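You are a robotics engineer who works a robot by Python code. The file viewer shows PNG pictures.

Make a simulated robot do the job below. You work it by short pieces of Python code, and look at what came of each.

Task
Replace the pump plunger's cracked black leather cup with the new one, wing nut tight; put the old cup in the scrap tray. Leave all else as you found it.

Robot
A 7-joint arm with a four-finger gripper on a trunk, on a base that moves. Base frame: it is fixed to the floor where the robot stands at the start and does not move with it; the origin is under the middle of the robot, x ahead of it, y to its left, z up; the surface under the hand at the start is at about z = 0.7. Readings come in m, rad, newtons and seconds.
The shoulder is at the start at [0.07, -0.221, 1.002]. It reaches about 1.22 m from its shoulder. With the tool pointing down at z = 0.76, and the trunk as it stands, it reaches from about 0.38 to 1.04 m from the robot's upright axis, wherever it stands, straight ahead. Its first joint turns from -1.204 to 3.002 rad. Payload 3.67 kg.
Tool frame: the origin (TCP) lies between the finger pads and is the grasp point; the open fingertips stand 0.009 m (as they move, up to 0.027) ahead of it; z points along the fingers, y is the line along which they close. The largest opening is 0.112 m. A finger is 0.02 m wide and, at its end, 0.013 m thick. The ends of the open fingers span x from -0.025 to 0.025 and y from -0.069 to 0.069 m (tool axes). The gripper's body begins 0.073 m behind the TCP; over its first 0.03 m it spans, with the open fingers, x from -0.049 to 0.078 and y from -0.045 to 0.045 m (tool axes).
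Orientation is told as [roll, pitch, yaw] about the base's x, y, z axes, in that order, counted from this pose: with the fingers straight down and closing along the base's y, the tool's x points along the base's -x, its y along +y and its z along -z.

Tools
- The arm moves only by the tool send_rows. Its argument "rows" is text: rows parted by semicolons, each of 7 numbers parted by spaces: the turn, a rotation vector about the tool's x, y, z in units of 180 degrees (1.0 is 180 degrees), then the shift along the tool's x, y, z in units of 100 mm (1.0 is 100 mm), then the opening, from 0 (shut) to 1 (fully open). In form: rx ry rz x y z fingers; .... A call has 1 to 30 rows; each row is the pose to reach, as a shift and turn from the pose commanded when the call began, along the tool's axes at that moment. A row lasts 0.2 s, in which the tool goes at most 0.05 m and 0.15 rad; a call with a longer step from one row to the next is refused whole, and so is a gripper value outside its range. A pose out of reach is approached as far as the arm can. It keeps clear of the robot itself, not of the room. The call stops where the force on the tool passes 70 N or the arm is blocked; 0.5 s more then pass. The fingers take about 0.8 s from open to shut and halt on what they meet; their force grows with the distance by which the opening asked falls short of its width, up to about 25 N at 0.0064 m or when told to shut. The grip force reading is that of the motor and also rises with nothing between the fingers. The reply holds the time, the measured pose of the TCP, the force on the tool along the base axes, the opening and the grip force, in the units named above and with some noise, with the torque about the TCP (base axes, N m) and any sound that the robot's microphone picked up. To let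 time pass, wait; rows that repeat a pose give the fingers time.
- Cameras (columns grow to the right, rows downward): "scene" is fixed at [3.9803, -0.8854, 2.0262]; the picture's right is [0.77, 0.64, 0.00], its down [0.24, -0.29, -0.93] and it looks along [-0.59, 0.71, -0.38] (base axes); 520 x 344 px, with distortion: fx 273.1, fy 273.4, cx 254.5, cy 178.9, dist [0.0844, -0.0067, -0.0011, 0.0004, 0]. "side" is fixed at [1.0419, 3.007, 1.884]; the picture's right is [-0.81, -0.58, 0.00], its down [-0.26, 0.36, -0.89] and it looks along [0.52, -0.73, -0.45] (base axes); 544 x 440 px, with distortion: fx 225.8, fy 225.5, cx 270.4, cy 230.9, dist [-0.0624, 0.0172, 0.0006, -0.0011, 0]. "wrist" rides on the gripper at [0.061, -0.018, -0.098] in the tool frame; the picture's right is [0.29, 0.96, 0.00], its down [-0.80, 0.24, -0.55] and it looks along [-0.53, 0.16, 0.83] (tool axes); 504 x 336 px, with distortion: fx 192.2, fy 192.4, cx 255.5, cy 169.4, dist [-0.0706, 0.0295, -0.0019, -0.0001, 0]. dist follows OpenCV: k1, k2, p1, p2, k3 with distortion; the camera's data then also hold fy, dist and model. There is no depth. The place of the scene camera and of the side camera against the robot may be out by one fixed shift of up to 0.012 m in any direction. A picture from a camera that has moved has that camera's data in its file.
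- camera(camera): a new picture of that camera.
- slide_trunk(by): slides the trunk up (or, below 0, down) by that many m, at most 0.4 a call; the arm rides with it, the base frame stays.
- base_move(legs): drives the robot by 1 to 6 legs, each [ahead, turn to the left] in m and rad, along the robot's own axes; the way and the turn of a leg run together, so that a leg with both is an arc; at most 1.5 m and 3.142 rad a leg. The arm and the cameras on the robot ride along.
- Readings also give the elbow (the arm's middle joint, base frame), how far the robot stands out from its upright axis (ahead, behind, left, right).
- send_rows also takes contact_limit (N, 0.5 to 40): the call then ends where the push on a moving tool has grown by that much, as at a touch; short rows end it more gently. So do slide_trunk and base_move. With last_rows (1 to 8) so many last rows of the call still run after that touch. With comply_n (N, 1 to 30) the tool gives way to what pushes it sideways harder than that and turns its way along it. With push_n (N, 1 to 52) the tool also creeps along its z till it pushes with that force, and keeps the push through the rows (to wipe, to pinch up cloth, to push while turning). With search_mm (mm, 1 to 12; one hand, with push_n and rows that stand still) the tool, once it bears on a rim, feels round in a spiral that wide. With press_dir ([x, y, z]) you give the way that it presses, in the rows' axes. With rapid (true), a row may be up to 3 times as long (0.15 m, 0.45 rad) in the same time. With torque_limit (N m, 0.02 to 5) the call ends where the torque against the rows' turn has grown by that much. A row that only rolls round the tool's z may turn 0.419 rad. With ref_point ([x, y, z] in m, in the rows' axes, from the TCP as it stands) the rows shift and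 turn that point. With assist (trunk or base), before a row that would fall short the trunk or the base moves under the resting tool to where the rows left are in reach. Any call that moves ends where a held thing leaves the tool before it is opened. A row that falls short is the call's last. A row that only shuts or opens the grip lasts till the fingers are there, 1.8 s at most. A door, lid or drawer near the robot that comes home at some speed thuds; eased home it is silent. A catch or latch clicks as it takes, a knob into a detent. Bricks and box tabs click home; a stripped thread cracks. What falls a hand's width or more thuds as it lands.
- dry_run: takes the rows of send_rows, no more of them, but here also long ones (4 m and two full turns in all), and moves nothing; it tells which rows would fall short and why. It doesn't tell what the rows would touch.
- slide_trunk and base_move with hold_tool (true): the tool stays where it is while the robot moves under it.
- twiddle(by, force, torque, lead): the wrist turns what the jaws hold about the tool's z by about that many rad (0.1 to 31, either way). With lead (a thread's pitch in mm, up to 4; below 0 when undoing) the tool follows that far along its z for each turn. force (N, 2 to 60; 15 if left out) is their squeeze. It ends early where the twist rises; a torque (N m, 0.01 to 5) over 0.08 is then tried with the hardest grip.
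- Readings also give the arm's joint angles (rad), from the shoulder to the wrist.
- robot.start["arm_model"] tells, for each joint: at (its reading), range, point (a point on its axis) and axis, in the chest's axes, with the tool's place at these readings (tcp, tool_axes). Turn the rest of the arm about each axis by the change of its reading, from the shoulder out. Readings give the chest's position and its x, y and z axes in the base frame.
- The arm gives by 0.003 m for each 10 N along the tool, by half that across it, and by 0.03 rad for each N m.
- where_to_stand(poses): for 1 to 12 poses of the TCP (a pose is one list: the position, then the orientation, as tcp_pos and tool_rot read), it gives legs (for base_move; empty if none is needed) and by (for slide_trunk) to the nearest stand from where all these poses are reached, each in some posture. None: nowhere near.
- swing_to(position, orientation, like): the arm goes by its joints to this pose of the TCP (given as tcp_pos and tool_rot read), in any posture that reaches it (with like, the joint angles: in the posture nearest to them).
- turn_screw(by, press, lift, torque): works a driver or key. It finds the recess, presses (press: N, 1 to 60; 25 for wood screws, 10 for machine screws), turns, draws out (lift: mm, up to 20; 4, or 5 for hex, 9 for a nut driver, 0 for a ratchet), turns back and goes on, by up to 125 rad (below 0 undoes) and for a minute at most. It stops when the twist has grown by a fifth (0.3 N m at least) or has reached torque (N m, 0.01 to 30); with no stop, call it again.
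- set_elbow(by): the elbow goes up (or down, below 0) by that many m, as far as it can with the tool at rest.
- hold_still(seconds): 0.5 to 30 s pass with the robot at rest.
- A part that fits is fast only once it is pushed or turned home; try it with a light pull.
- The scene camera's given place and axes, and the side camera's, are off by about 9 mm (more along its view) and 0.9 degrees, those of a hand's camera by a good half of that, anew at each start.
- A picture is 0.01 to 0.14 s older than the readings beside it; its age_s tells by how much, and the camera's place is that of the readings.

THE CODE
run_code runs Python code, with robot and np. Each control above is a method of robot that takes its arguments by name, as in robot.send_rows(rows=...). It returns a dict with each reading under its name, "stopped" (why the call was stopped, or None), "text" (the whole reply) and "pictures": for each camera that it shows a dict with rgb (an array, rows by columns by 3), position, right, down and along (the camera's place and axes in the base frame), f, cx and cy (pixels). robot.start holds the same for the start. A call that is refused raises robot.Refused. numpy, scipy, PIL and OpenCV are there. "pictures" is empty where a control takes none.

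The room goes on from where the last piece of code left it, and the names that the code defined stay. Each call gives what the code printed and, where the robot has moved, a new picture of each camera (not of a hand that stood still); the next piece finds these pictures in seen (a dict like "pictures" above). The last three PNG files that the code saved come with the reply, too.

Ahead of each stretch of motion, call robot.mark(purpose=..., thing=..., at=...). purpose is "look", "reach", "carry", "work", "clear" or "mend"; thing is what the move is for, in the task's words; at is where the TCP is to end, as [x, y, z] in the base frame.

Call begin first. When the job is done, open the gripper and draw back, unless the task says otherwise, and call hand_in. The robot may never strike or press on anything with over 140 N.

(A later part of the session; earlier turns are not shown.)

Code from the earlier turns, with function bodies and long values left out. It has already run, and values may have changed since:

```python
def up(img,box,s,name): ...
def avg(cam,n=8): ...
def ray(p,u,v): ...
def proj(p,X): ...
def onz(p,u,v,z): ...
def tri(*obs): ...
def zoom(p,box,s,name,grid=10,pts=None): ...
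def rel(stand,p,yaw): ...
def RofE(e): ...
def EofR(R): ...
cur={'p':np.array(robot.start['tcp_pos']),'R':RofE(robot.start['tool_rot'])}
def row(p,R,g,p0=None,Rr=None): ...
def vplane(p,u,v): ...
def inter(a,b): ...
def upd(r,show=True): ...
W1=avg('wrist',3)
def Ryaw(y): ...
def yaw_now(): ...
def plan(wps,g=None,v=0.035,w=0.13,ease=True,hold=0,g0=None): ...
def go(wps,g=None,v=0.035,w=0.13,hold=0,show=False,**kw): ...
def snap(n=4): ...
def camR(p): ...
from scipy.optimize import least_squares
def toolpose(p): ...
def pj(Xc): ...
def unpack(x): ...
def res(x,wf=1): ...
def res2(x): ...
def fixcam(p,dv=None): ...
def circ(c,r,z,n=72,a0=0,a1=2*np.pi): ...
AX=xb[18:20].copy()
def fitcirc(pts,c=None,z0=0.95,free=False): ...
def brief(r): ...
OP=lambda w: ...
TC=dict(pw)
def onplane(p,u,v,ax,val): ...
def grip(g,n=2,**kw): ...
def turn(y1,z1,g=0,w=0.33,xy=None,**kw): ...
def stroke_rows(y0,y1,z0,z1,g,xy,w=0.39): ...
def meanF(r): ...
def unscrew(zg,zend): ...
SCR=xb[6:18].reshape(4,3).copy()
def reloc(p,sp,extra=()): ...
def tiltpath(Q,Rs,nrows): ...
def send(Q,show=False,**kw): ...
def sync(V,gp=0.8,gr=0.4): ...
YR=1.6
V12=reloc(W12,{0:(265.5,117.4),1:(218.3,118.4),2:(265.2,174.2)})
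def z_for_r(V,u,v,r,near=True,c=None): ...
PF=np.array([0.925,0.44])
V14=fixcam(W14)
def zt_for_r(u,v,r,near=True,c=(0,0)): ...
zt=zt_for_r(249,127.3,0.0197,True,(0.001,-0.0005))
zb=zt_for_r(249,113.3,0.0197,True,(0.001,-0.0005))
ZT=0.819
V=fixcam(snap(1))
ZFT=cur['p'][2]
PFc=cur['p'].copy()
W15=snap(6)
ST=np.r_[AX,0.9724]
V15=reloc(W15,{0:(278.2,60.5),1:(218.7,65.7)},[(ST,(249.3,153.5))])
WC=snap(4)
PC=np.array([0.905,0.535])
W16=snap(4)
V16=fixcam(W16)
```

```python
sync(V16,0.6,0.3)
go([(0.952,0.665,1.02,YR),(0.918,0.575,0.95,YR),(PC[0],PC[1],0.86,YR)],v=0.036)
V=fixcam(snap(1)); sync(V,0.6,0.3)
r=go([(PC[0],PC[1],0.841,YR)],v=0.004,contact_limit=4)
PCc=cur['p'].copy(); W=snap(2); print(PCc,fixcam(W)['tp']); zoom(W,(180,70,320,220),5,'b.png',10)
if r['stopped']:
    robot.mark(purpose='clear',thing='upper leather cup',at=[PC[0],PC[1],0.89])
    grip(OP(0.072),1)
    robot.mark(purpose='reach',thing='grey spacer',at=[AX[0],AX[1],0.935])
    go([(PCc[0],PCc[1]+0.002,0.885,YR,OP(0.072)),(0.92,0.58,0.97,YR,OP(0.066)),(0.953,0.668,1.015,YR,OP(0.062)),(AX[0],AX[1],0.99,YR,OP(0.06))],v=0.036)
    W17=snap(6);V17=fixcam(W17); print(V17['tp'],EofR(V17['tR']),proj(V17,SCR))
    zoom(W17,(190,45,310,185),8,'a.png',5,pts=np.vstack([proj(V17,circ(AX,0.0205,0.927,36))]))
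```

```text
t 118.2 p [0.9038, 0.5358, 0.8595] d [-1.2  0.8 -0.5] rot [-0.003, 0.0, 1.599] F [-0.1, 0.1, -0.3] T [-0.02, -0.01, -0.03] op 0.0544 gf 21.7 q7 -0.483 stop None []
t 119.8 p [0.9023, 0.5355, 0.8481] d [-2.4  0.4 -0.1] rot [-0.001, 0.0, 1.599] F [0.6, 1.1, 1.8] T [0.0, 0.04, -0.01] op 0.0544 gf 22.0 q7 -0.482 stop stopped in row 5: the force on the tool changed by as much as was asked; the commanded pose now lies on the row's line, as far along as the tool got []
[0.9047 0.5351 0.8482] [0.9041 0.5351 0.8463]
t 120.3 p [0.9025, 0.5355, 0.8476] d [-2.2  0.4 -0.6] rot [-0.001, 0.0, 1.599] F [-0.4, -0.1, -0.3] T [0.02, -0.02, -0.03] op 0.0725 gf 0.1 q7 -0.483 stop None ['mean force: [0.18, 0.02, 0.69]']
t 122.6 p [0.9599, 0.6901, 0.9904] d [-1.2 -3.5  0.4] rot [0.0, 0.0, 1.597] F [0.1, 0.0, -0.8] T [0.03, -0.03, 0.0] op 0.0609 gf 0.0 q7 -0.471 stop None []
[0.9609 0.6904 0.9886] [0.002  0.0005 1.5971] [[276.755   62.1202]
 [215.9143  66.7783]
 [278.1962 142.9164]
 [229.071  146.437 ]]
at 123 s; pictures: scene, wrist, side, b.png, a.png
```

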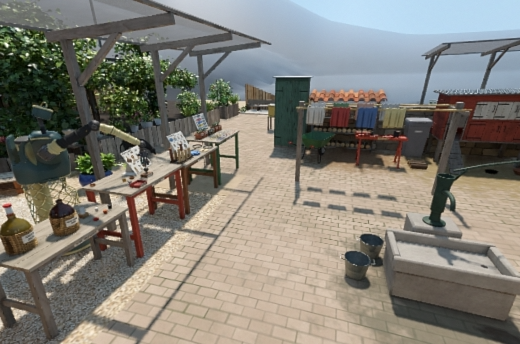

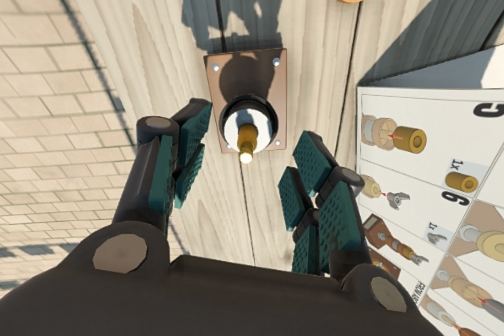

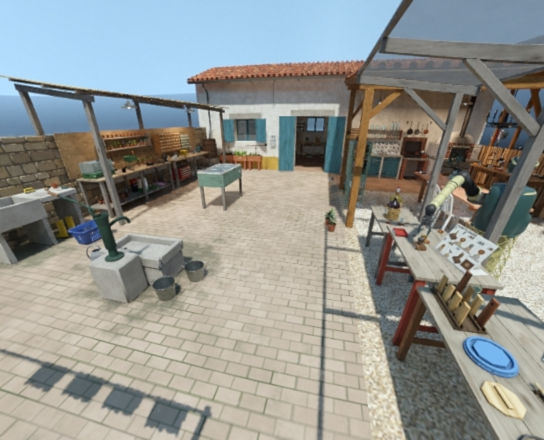

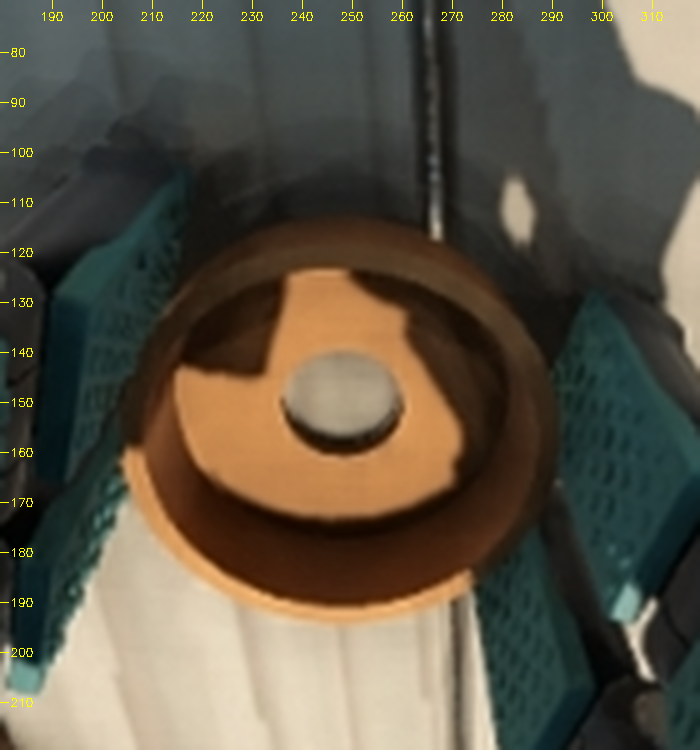

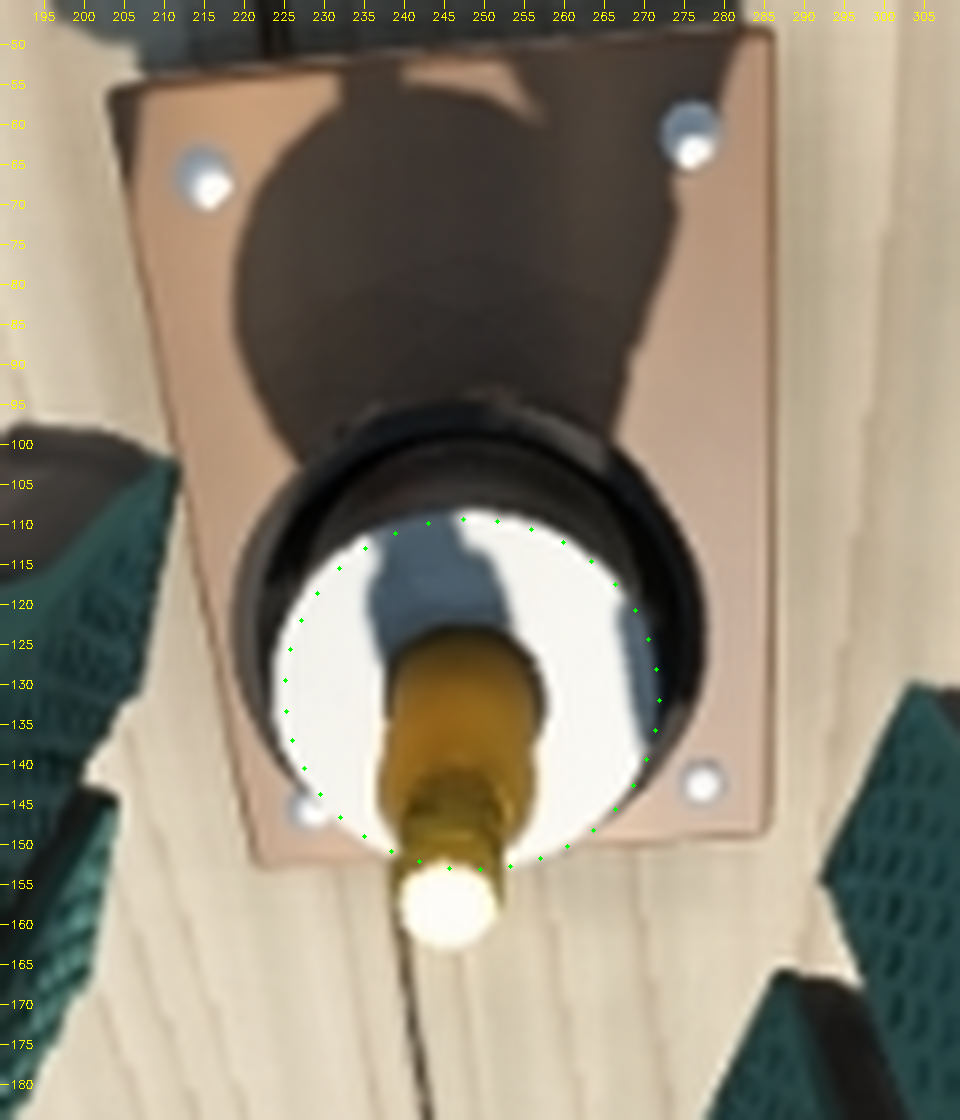

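```python
V17=reloc(W17,{0:(275.8,61.3),1:(215,66.7),2:(277.2,142.3),3:(228.3,145.7)},[(ST,(245.4,157.7))]); print(V17['tp'],EofR(V17['tR']))
print('spacer',fitcirc([(V17,223.7,131),(V17,272,131),(V17,248,108.2),(V17,257,152.3),(V17,236,150.5)],AX,0.927))
print('black rim',fitcirc([(V17,218.8,122),(V17,277.8,124),(V17,248,94.8),(V17,224,138.5),(V17,273,138.5),(V12,219.7,166),(V12,263.3,168)],AX,0.91))
print([z_for_r(V17,248,94.8,0.029),z_for_r(V17,248,98.5,0.0255),z_for_r(V12,242,149.8,0.029),z_for_r(V12,242,152,0.0255)])
print('shank',np.linalg.norm(onz(V17,236.8,143,0.95)-onz(V17,256.5,143,0.95)),'hole',np.linalg.norm(onz(V17,237.7,131,0.927)-onz(V17,257.8,131,0.927)))
```

```text
reloc [-0.0003  0.0004 -0.0009 -0.0011  0.0001  0.0012] [-0.19  0.3   0.02 -0.38  0.14 -0.06  0.07  0.11 -0.    0.03]
[0.9598 0.6904 0.9898] [0.0024 0.0007 1.5962]
spacer (array([0.0212, 0.9285]), array([-0.54,  0.44,  0.01,  0.39, -0.29]))
black rim (array([0.0279, 0.9108]), array([-0.32,  0.57, -0.04, -0.3 ,  0.36, -0.25, -0.01]))
[0.9159, 0.9141, 0.9126, 0.9116]
shank 0.015378564615400745 hole 0.017686916423906397
at 123 s; pictures: none, as the robot has not moved
```

```python
sync(V17,0.7,0.3)
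r=go([(AX[0],AX[1],0.9415,YR,OP(0.056))],v=0.012,contact_limit=5)
grip(0,2)
WS=snap(4); print(fixcam(WS)['tp'])
PS=np.array([1.0,0.55])
robot.mark(purpose='carry',thing='grey spacer',at=[PS[0],PS[1],0.865])
r=go([(AX[0],AX[1],1.036,YR)],v=0.005,contact_limit=8)
W18=snap(4);V18=fixcam(W18); print(V18['tp'],EofR(V18['tR']))
zoom(WS,(180,70,320,220),6,'a.png',10); zoom(W18,(180,70,320,220),6,'b.png',10)
```

```text
t 125.0 p [0.9617, 0.6933, 0.9414] d [ 0.6 -0.3 -0.1] rot [0.003, -0.001, 1.6] F [-0.1, -0.5, 0.6] T [0.0, 0.02, 0.02] op 0.0559 gf 0.1 q7 -0.473 stop None []
t 126.0 p [0.962, 0.6931, 0.942] d [ 0.9 -0.5  0.5] rot [0.003, -0.001, 1.6] F [-2.3, 0.2, 0.9] T [-0.01, 0.01, -0.01] op 0.0399 gf 25.1 q7 -0.473 stop None ['mean force: [-1.43, 0.23, 0.52]']
[0.9621 0.693  0.9401]
t 130.4 p [0.9613, 0.6938, 1.0341] d [ 0.2  0.2 -1.9] rot [0.005, -0.001, 1.6] F [0.5, 0.7, -2.6] T [0.01, 0.0, 0.01] op 0.0399 gf 24.1 q7 -0.469 stop None []
[0.9619 0.6946 1.0329] [ 0.0051 -0.0005  1.5971]
at 130 s; pictures: scene, wrist, side, a.png, b.png
```

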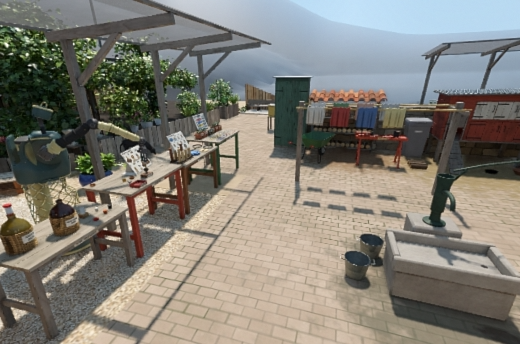

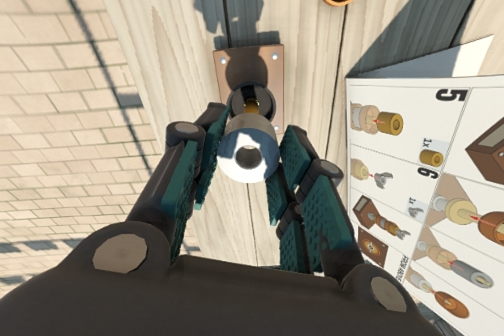

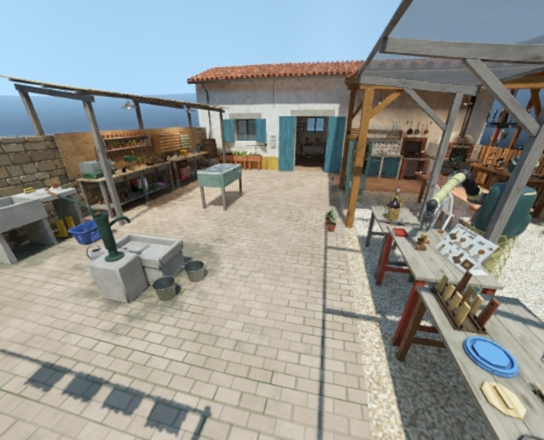

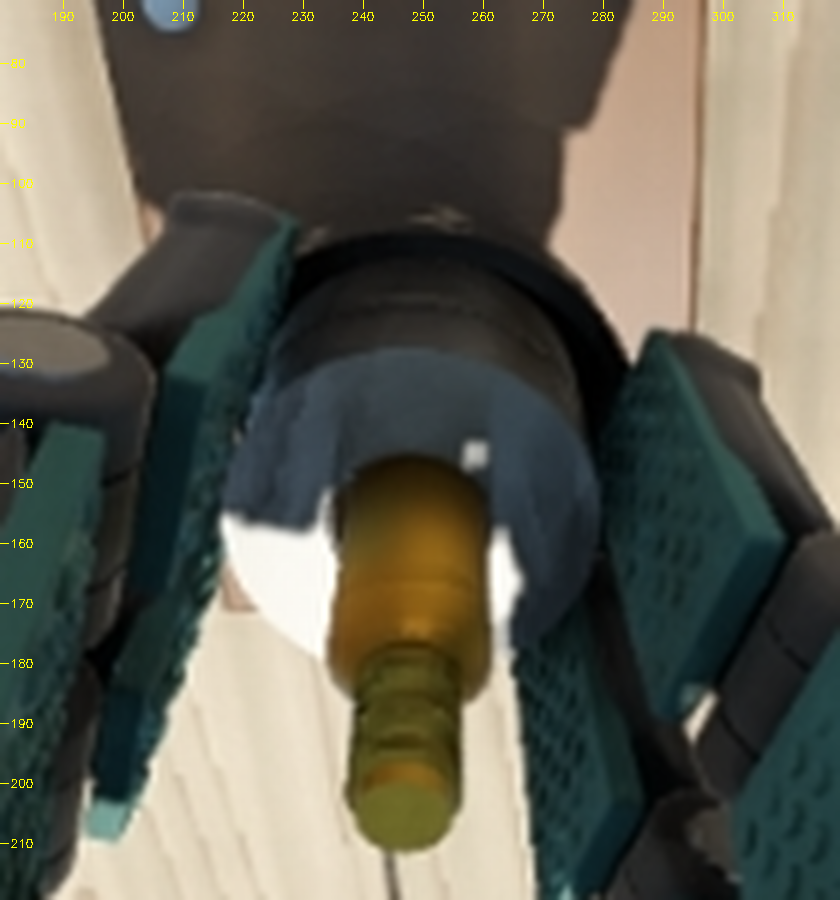

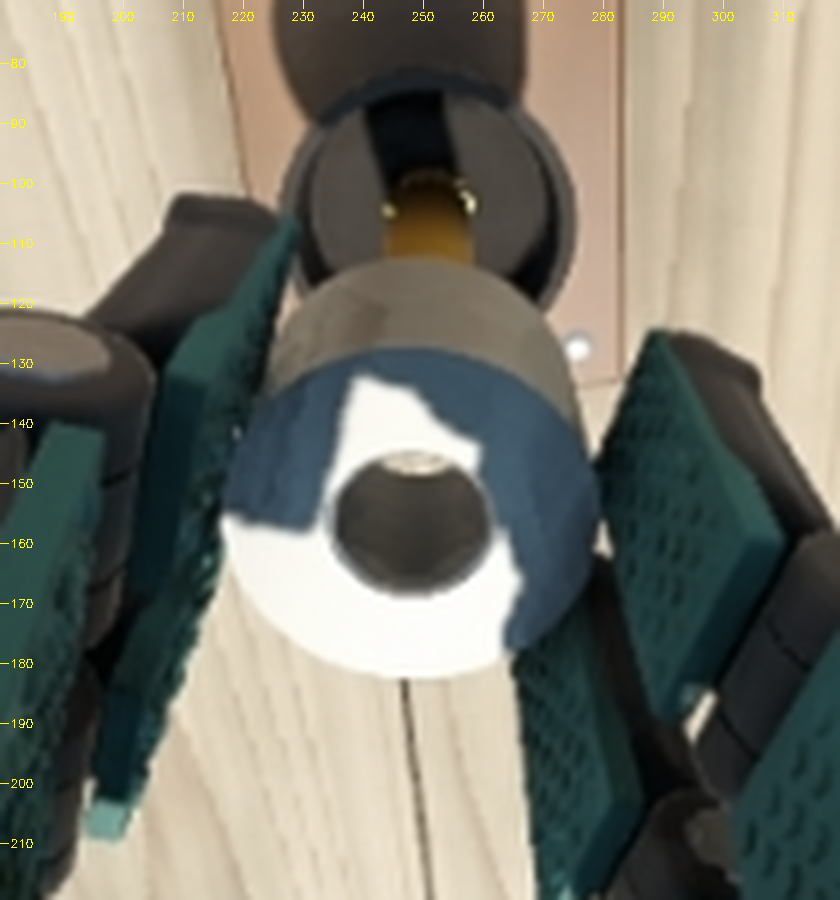

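```python
sync(V18,0.6,0.3)
go([(0.968,0.665,1.036,YR),(0.992,0.585,0.965,YR),(PS[0],PS[1],0.876,YR)],v=0.036)
V=fixcam(snap(1)); sync(V,0.6,0.3)
r=go([(PS[0],PS[1],0.855,YR)],v=0.004,contact_limit=4)
PSc=cur['p'].copy(); W=snap(2); print(PSc,fixcam(W)['tp']); zoom(W,(180,70,320,220),5,'b.png',10)
if r['stopped']:
    robot.mark(purpose='clear',thing='grey spacer',at=[PS[0],PS[1],0.9])
    grip(OP(0.058),1)
    robot.mark(purpose='reach',thing='cracked black leather cup',at=[AX[0],AX[1],0.922])
    go([(PSc[0],PSc[1]+0.002,0.9,YR,OP(0.06)),(0.99,0.59,0.975,YR,OP(0.074)),(0.968,0.668,1.012,YR,OP(0.076)),(AX[0],AX[1],0.985,YR,OP(0.076))],v=0.036)
    W19=snap(6);V19=fixcam(W19); print(V19['tp'],EofR(V19['tR']),proj(V19,SCR))
    zoom(W19,(190,45,310,185),8,'a.png',5,pts=np.vstack([proj(V19,circ(AX,0.029,0.9125,36))]))
```

```text
t 132.5 p [1.0018, 0.5499, 0.8759] d [ 1.8 -0.1 -0.1] rot [0.005, -0.001, 1.6] F [0.9, -0.2, -1.8] T [-0.06, 0.02, -0.03] op 0.0399 gf 24.0 q7 -0.571 stop None []
t 134.3 p [1.0011, 0.5494, 0.8623] d [ 0.6 -0.5 -0. ] rot [0.005, -0.001, 1.6] F [0.9, 0.0, -0.8] T [0.03, -0.01, 0.04] op 0.0399 gf 24.8 q7 -0.569 stop stopped in row 7: the force on the tool changed by as much as was asked; the commanded pose now lies on the row's line, as far along as the tool got []
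[1.0005 0.5499 0.8623] [1.0022 0.5495 0.8614]
t 134.8 p [1.0009, 0.5505, 0.8641] d [0.4 0.6 1.8] rot [0.005, -0.001, 1.6] F [-0.3, -0.5, -0.4] T [0.02, -0.01, 0.01] op 0.0582 gf 0.1 q7 -0.567 stop None ['mean force: [-0.06, -0.12, -0.66]']
t 137.2 p [0.9613, 0.6969, 0.985] d [0.2 3.3 0. ] rot [0.0, 0.006, 1.607] F [0.0, -0.2, -0.6] T [0.03, 0.0, 0.01] op 0.076 gf 0.0 q7 -0.478 stop None []
[0.9622 0.6958 0.9829] [0.0008 0.0061 1.6075] [[280.7467  58.6265]
 [217.8231  62.6874]
 [280.7147 142.3982]
 [230.1394 145.5632]]
at 137 s; pictures: scene, wrist, side, b.png, a.png
```

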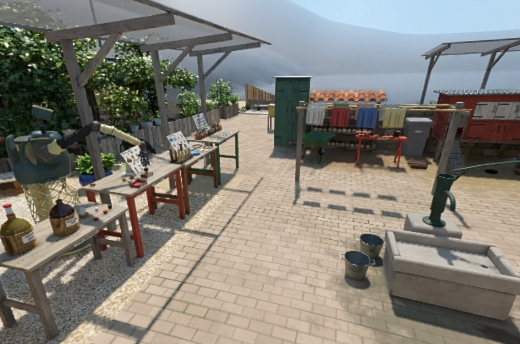

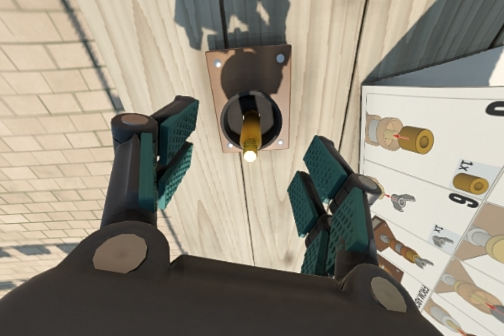

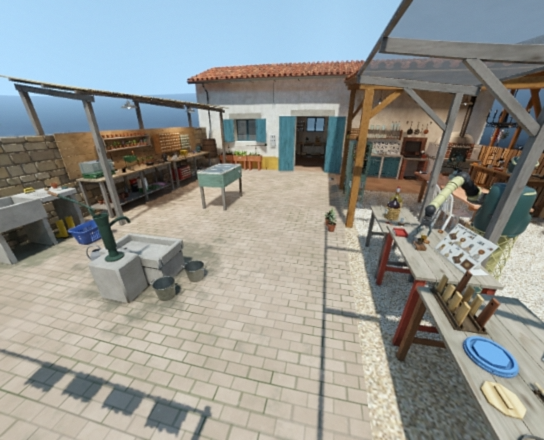

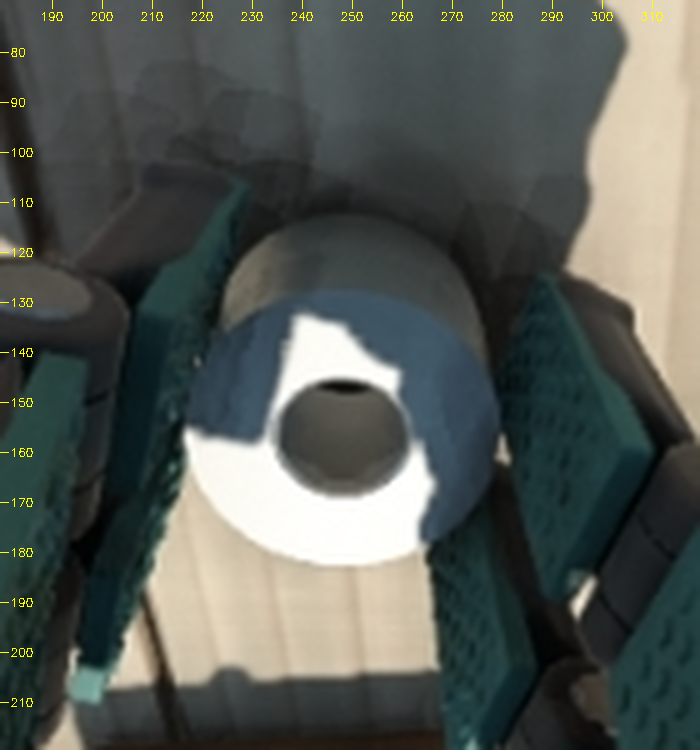

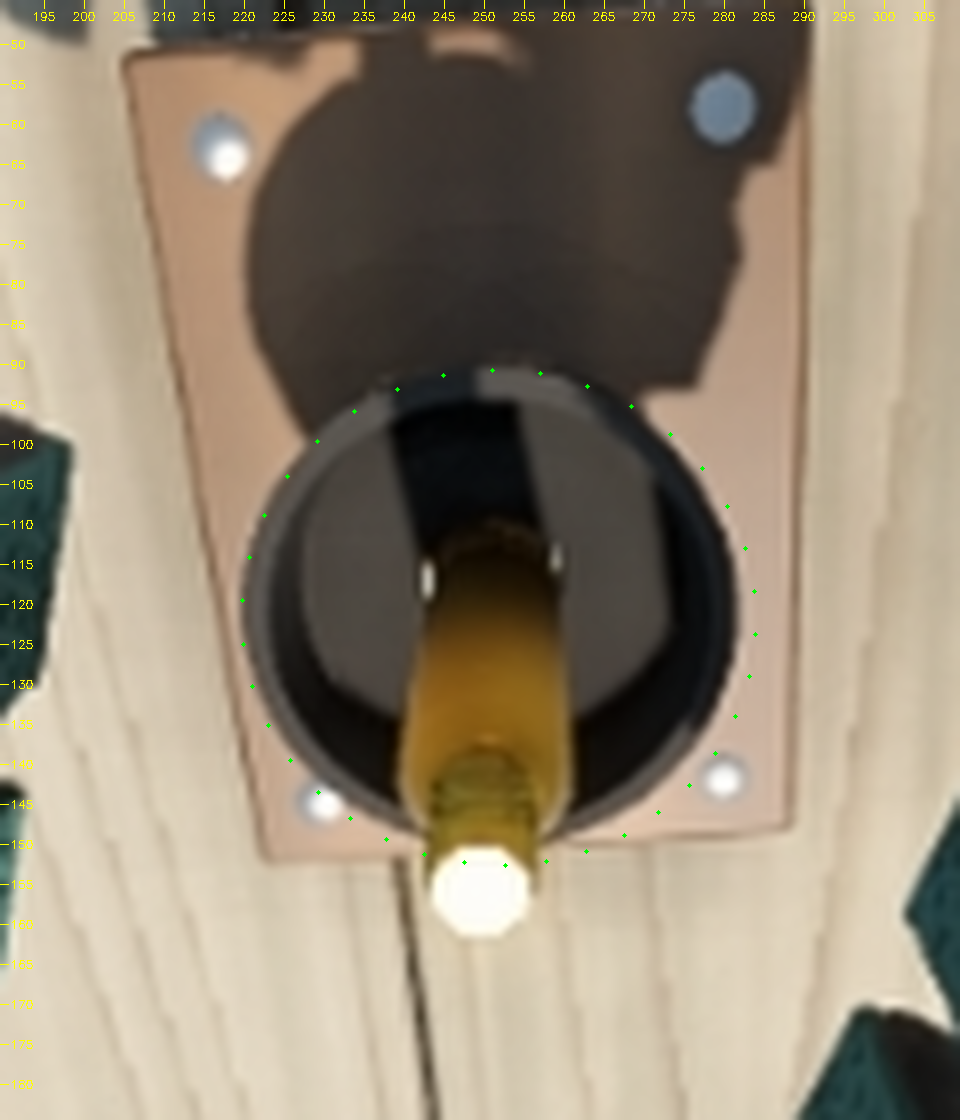

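```python
V19=reloc(W19,{0:(279.8,57.8),1:(217,62.8),2:(279.8,141.8),3:(229.5,144.8)},[(ST,(249.5,155.8))]); print(V19['tp'],EofR(V19['tR']))
sync(V19,0.6,0.4)
r=go([(AX[0],AX[1],0.9215,YR,OP(0.072))],v=0.012,contact_limit=5)
grip(OP(0.045),2)
WO=snap(4); print(fixcam(WO)['tp'],EofR(fixcam(WO)['tR']))
robot.mark(purpose='carry',thing='cracked black leather cup',at=[1.163,0.48,0.852])
r=go([(AX[0],AX[1],1.015,YR)],v=0.005,contact_limit=10)
W20=snap(4);V20=fixcam(W20); print(V20['tp'],EofR(V20['tR']))
zoom(WO,(180,70,320,240),5,'a.png',10); zoom(W20,(180,70,320,220),6,'b.png',10)
print('tray',[onz(V[0] if isinstance(V,list) else fixcam(W1),u,v,0.843) for u,v in [(232,56),(202,97),(249,135),(280,101)]])
```

```text
reloc [-0.0002 -0.0004 -0.0018 -0.0011 -0.      0.0013] [-0.19  0.36  0.02 -0.45  0.14 -0.09  0.06  0.15  0.01  0.03]
[0.9612 0.6958 0.9843] [0.0005 0.0064 1.6057]
t 140.2 p [0.9593, 0.6937, 0.9229] d [-1.8  0.1  1.4] rot [-0.005, 0.0, 1.597] F [0.1, -0.2, -0.6] T [0.01, 0.02, -0.01] op 0.0727 gf 0.0 q7 -0.466 stop None []
t 140.9 p [0.9595, 0.6946, 0.9237] d [-1.6  1.   2.2] rot [-0.005, 0.0, 1.597] F [1.3, 0.8, 0.2] T [0.03, -0.02, 0.01] op 0.0545 gf 21.7 q7 -0.468 stop None ['mean force: [0.78, 0.1, 0.69]']
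[0.9612 0.6927 0.9215] [-0.0047  0.0002  1.5962]
t 145.3 p [0.9599, 0.6939, 1.0154] d [-1.2  0.3  0.4] rot [-0.005, 0.0, 1.597] F [0.9, -0.2, 0.4] T [0.01, -0.03, -0.01] op 0.0545 gf 21.1 q7 -0.466 stop None []
[0.9616 0.6938 1.0144] [-0.0051  0.002   1.5964]
tray [array([1.1321, 0.3886, 0.843 ]), array([1.2395, 0.4291, 0.843 ]), array([1.1867, 0.5668, 0.843 ]), array([1.0788, 0.5235, 0.843 ])]
at 145 s; pictures: scene, wrist, side, a.png, b.png
```

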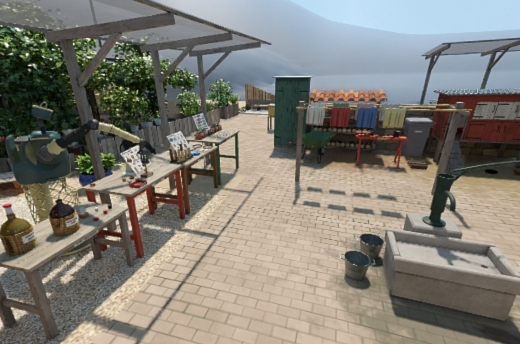

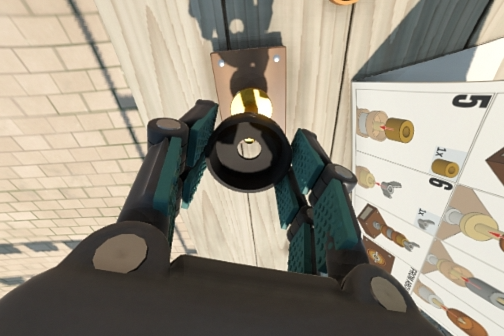

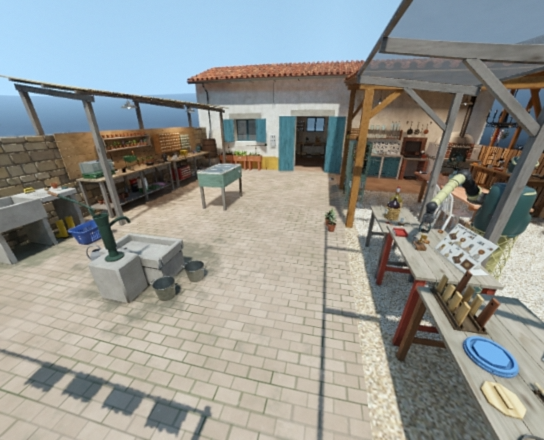

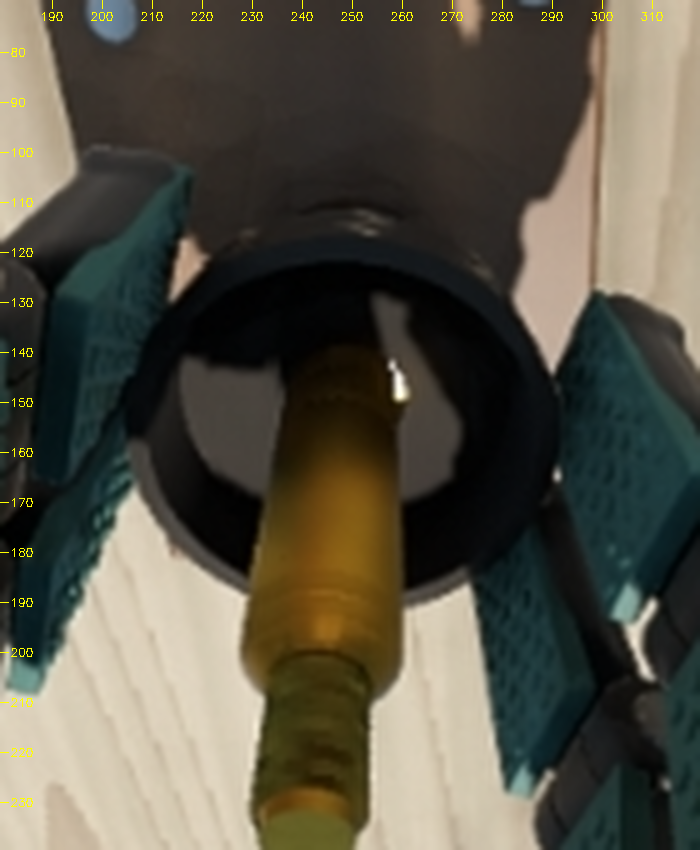

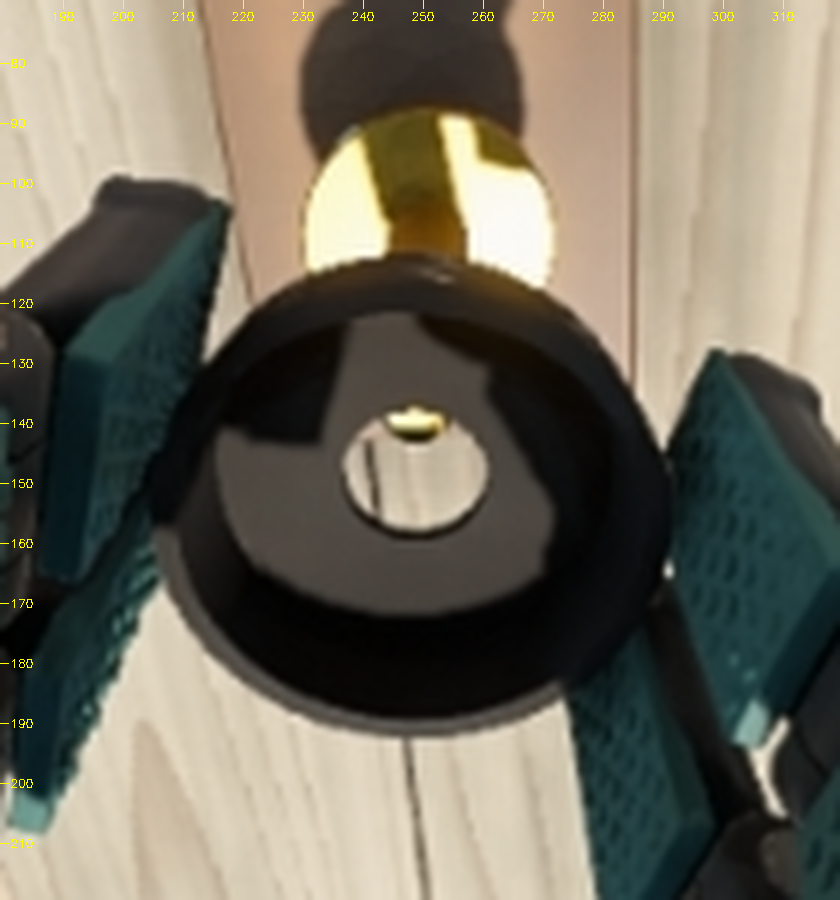

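```python
sync(V20,0.6,0.3)
PT=np.array([1.159,0.477]); YTR=0.39
go([(0.99,0.665,1.02,1.42),(1.11,0.53,0.965,0.68),(PT[0],PT[1],0.89,YTR)],v=0.038,w=0.135)
W21=snap(3);V21=fixcam(W21); sync(V21,0.6,0.3); print(V21['tp'])
zoom(W21,(0,0,504,336),2.6,'a.png',20,pts=proj(V21,[[1.1321,0.3886,0.843],[1.2395,0.4291,0.843],[1.1867,0.5668,0.843],[1.0788,0.5235,0.843]]))
```

```text
t 148.0 p [1.1583, 0.4764, 0.8901] d [-0.7 -0.6  0.1] rot [0.003, 0.0, 0.39] F [-0.6, 0.1, 0.2] T [0.0, -0.05, 0.01] op 0.0545 gf 21.0 q7 0.208 stop None []
[1.1597 0.476  0.8881]
at 148 s; pictures: scene, wrist, side, a.png
```

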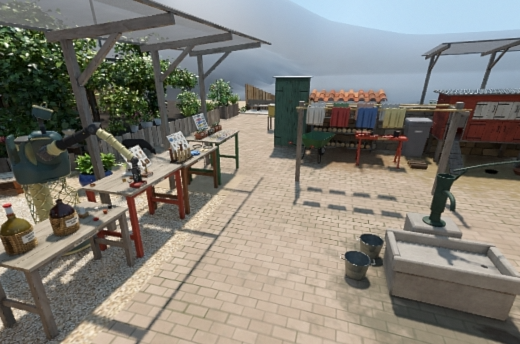

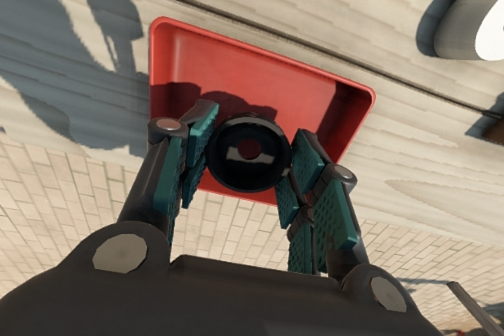

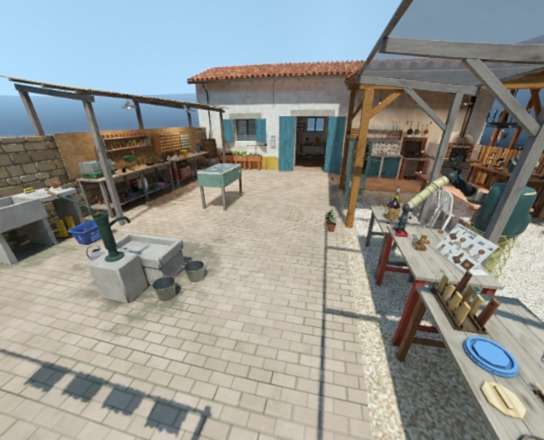

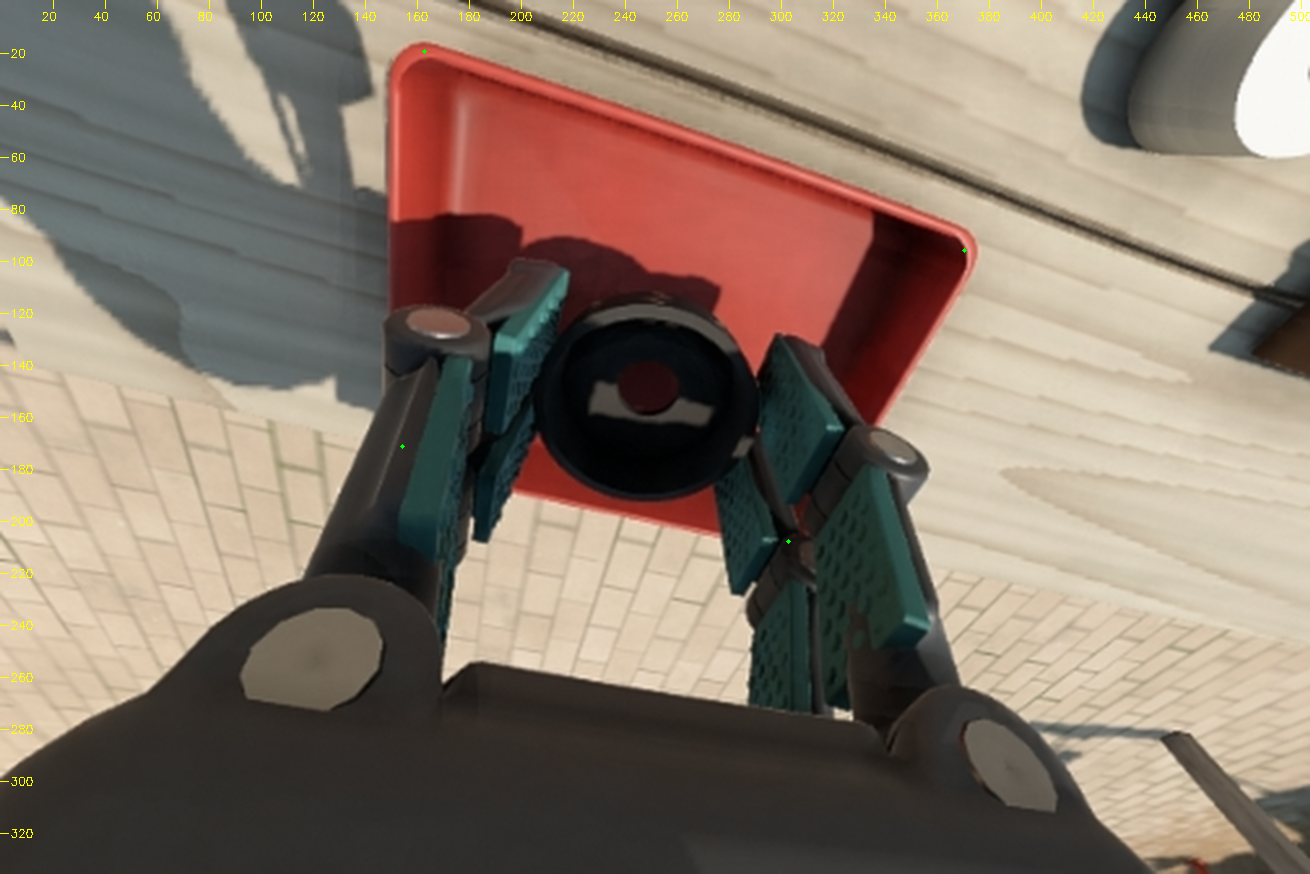

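```python
r=go([(PT[0],PT[1],0.843,YTR)],v=0.005,contact_limit=4)
if r['stopped']:
    robot.mark(purpose='clear',thing='cracked black leather cup',at=[PT[0],PT[1],0.9])
    grip(OP(0.072),1)
PNEW=np.array([0.789,0.1835])
for dz in (0,0.08,0.14):
    for z in (0.92,0.885,0.848):
        rr=robot.dry_run(rows=row([PNEW[0],PNEW[1],z-dz],Ryaw(0.8),1)); print(dz,z,rr['text'][:260].replace('\n',' | '))
```

```text
t 150.6 p [1.1596, 0.4774, 0.8522] d [0.6 0.5 0. ] rot [0.003, 0.0, 0.39] F [-1.0, 0.2, 0.2] T [0.0, -0.02, 0.01] op 0.0545 gf 21.2 q7 0.204 stop stopped in row 11: the force on the tool changed by as much as was asked; the commanded pose now lies on the row's line, as far along as the tool got []
t 151.3 p [1.1599, 0.4772, 0.8515] d [ 0.9  0.3 -0.7] rot [0.003, 0.001, 0.39] F [0.4, 0.0, 0.5] T [-0.01, 0.01, 0.03] op 0.0723 gf 0.0 q7 0.202 stop None ['mean force: [0.04, 0.02, 0.36]']
0 0.92 would fall short: row 1 (row 1: joint 4 at its end (1 is at the shoulder); short by 0.027 m and 0.017 rad; the last pose is in reach with the trunk moved by 0.1 m; with assist the robot looks for a place from which the rows are in reach)
0 0.885 would fall short: row 1 (row 1: joint 4 at its end (1 is at the shoulder); short by 0.021 m and 0.017 rad; the last pose is in reach with the trunk moved by 0.1 m; with assist the robot looks for a place from which the rows are in reach)
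0 0.848 would fall short: row 1 (row 1: joint 4 at its end (1 is at the shoulder); short by 0.009 m and 0.0 rad; the last pose is in reach with the trunk moved by 0.05 m; with assist the robot looks for a place from which the rows are in reach)
0.08 0.92 would fall short: row 1 (row 1: joint 4 at its end (1 is at the shoulder); short by 0.006 m and 0.0 rad; the last pose is in reach with the trunk moved by 0.05 m; with assist the robot looks for a place from which the rows are in reach)
0.08 0.885 every row is in reach
0.08 0.848 every row is in reach
0.14 0.92 every row is in reach
0.14 0.885 every row is in reach
0.14 0.848 every row is in reach
at 151 s; pictures: scene, wrist, side
```

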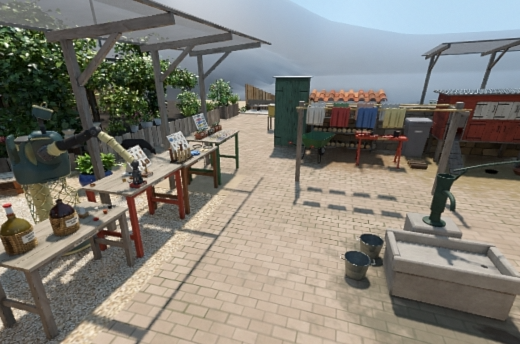

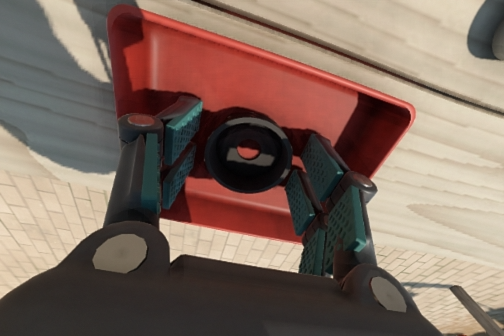

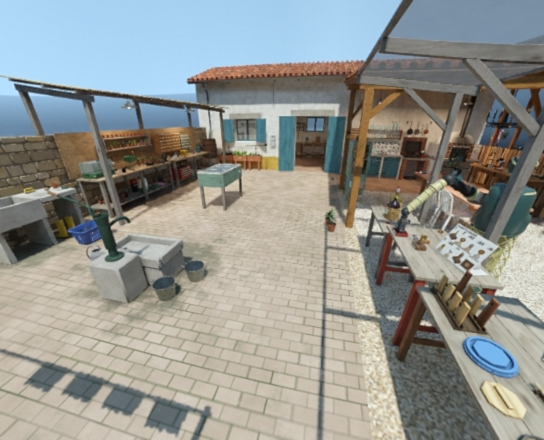

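```python
r=robot.slide_trunk(by=0.12); cur['r']=r; cur['p']=cur['p']+[0,0,0.12]; brief(r)
W22=snap(2); V22=fixcam(W22); sync(V22,0.8,0.3); zoom(W22,(120,0,400,230),3,'b.png',20)
robot.mark(purpose='reach',thing='new leather cup',at=[PNEW[0],PNEW[1],0.847])
YN=0.8
Q=plan([(0.98,0.335,0.955,0.6,OP(0.078)),(PNEW[0]+0.005,PNEW[1]+0.005,0.905,YN,OP(0.08))],v=0.044)
print(robot.dry_run(rows=';'.join(row(q[:3],Ryaw(q[3]),q[4]) for q in Q))['text'])
r=send(Q,show=True)
W23=snap(6);V23=fixcam(W23); print(V23['tp'],EofR(V23['tR']))
zoom(W23,(190,55,320,190),8,'a.png',5,pts=proj(V23,circ(PNEW,0.029,0.8365,36)))
```

```text
t 153.3 p [1.159, 0.4775, 0.9715] d [-0.   0.6 -0.7] rot [0.003, 0.001, 0.39] F [-0.2, -0.1, -0.5] T [-0.01, 0.04, 0.0] op 0.0723 gf 0.1 q7 0.201 stop None []
every row is in reach
clock: 156.3
tcp_pos: [0.7929, 0.1906, 0.9064]
tool_rot: [0.0, 0.0, 0.799]
contact_force: [0.3, 0.6, 0.2]
torque: [0.02, 0.03, -0.01]
opening: 0.0796
gripper_force: 0.1
joint angles: [2.234, 0.241, -0.15, 2.457, 0.112, 0.248, -0.04]
elbow: [0.8542, 0.2435, 1.6014]
joints allow a turn about the tool's z of: [4.538, -4.363]
trunk travel left (down, up): [-0.768, 0.072]
robot x, y, heading: [0.3342, -0.0568, 1.147]
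stands out: [0.577, 0.28, 0.3, 0.425]
chest position: [0.3335, -0.0571, 1.3201]
chest axes: [[0.4114, 0.9115, -0.0001], [-0.9115, 0.4114, 0.0004], [0.0004, 0.0, 1.0]]
stops so far: 1, the hardest at 80 N
[0.7926 0.19   0.9048] [-0.0022  0.0027  0.7964]
at 156 s; pictures: scene, wrist, side, b.png, a.png
```

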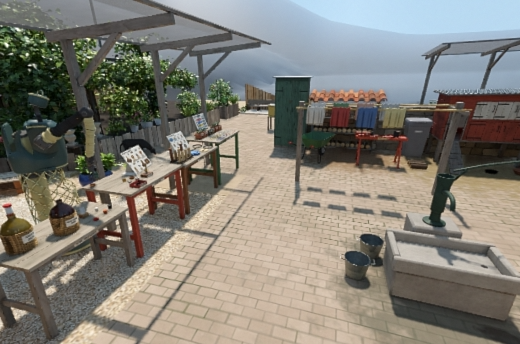

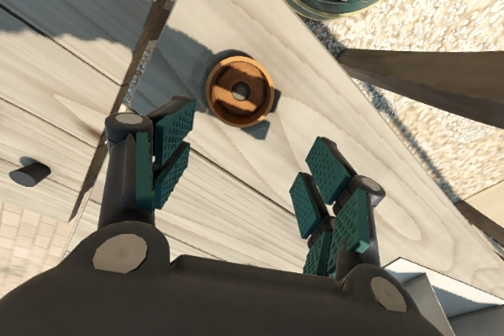

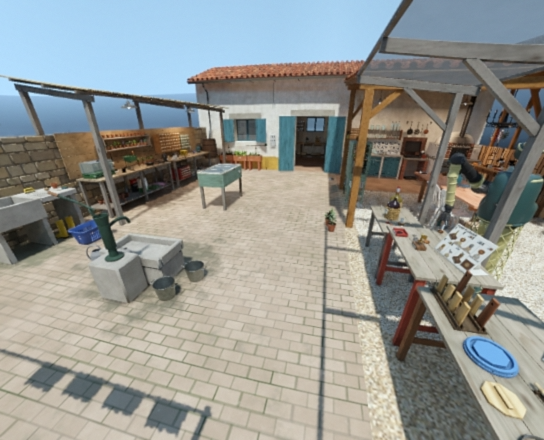

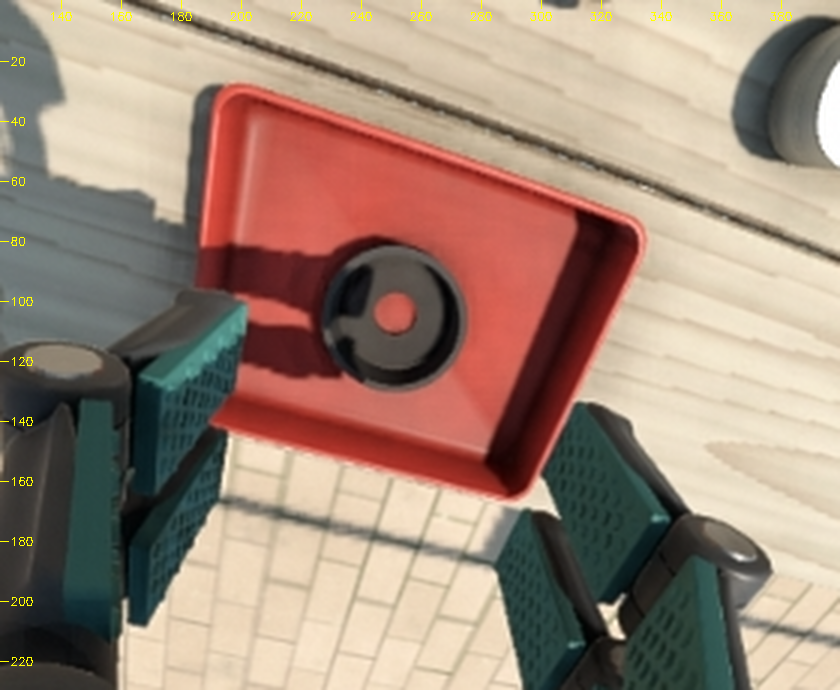

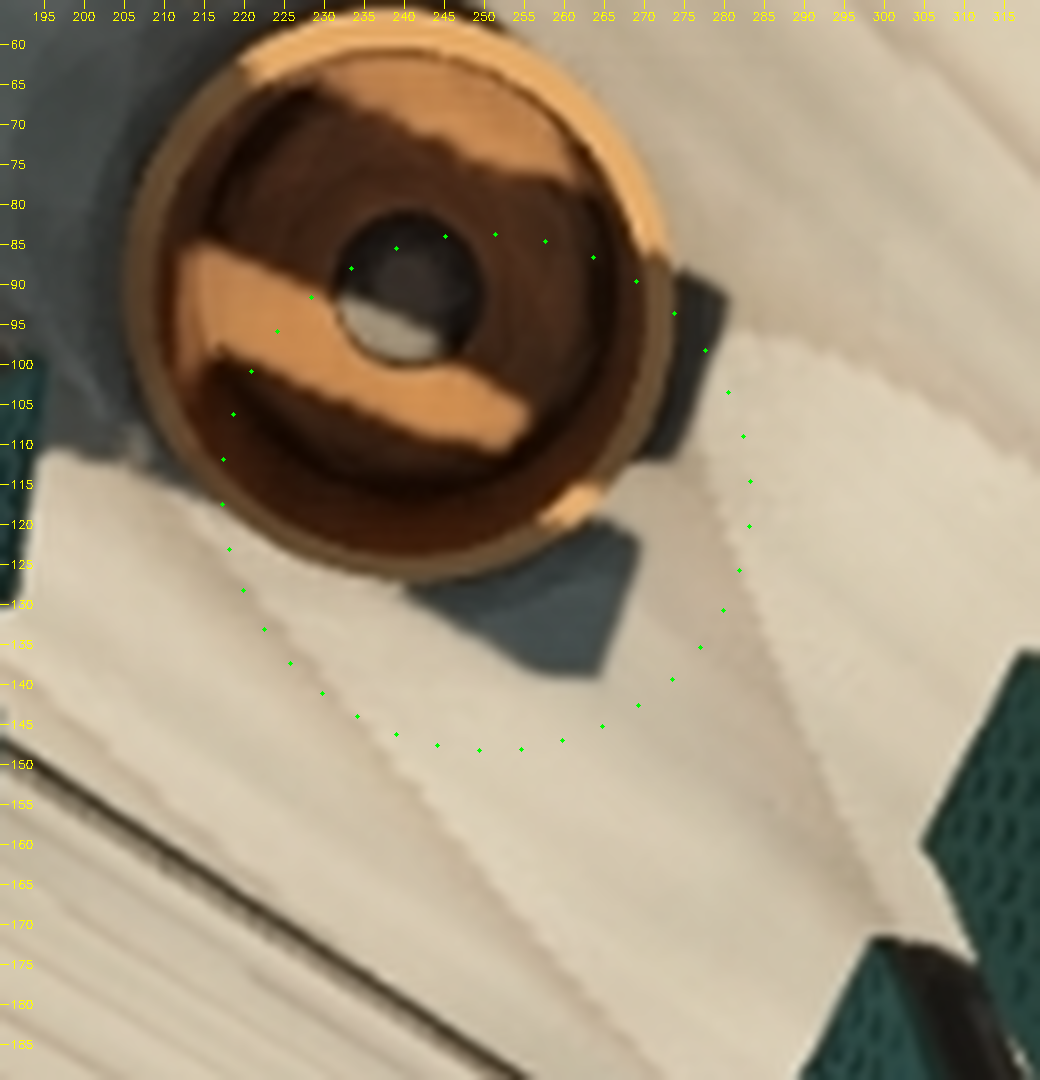

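```python
pts=[(205,88),(273.7,95),(238,55.3),(241,127),(219,62.7),(262,119.3),(215.5,116),(264.5,70)]
def fit_rz(V,pts,z=None,r=None,c0=(0,0),z0=0.84):
    def f(y): 
        zz=y[2] if z is None else z; rr=y[2] if r is None else r
        return [np.linalg.norm(onz(V,u,v,zz)[:2]-y[:2])-rr for u,v in pts]
    s=least_squares(f,[c0[0],c0[1],z0 if z is None else 0.02],x_scale=0.001); return s.x,np.round(s.fun*1000,2)
print(fit_rz(V23,pts,z=0.8365,c0=PNEW)); print(fit_rz(V23,pts,r=0.0285,c0=PNEW))
print('hole',onz(V23,240.5,90.7,0.8225))
PN2=fit_rz(V23,pts,z=0.8365,c0=PNEW)[0][:2]
sync(V23,0.8,0.3)
Q=plan([(PN2[0]+0.002,PN2[1]+0.002,0.875,YN,OP(0.078)),(PN2[0],PN2[1],0.853,YN,OP(0.076))],v=0.012)
print(robot.dry_run(rows=';'.join(row(q[:3],Ryaw(q[3]),q[4]) for q in Q))['text'])
```

```text
(array([0.7873, 0.1612, 0.0281]), array([ 0.13,  0.24,  0.54, -0.11, -0.26,  0.17, -0.11, -0.6 ]))
(array([0.7877, 0.1616, 0.8343]), array([ 0.13,  0.24,  0.54, -0.12, -0.26,  0.16, -0.11, -0.61]))
hole [0.7871 0.1609 0.8225]
every row is in reach
at 156 s; pictures: scene, wrist, side
```

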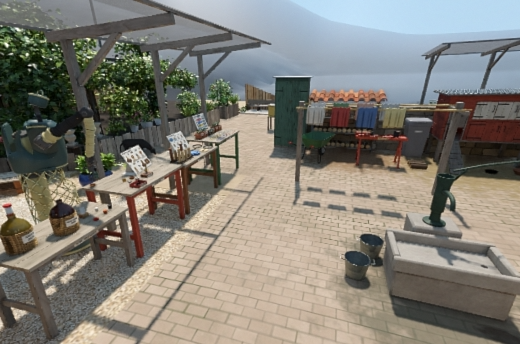

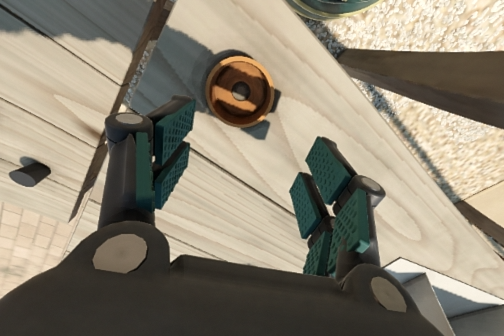

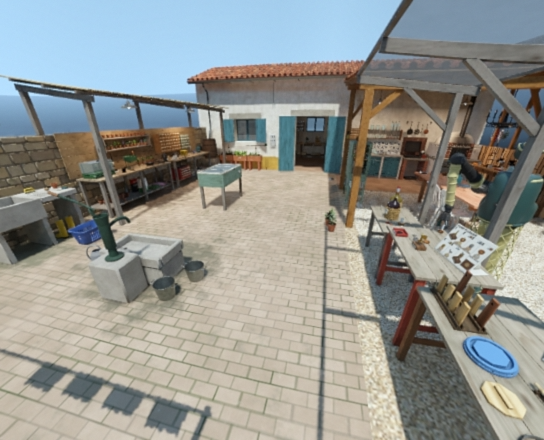

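```python
robot.mark(purpose='reach',thing='new leather cup',at=[PN2[0],PN2[1],0.848])
r=go([(PN2[0]+0.001,PN2[1]+0.003,0.875,YN,OP(0.078)),(PN2[0],PN2[1],0.855,YN,OP(0.076))],v=0.014)
W24=snap(4);V24=fixcam(W24); print(V24['tp'],EofR(V24['tR']),cur['r']['joint angles'])
zoom(W24,(190,90,310,210),8,'a.png',5,pts=proj(V24,circ(PN2,0.0281,0.8365,36)))
```

```text
t 157.9 p [0.7882, 0.16, 0.8547] d [ 0.9 -1.2 -0.3] rot [0.002, 0.003, 0.803] F [-0.4, 0.8, 0.2] T [-0.02, 0.01, 0.01] op 0.0764 gf 0.1 q7 -0.059 stop None []
[0.7893 0.1585 0.8537] [0.0014 0.004  0.8056] [2.094, 0.307, -0.143, 2.445, 0.068, 0.377, -0.059]
at 158 s; pictures: scene, wrist, side, a.png
```

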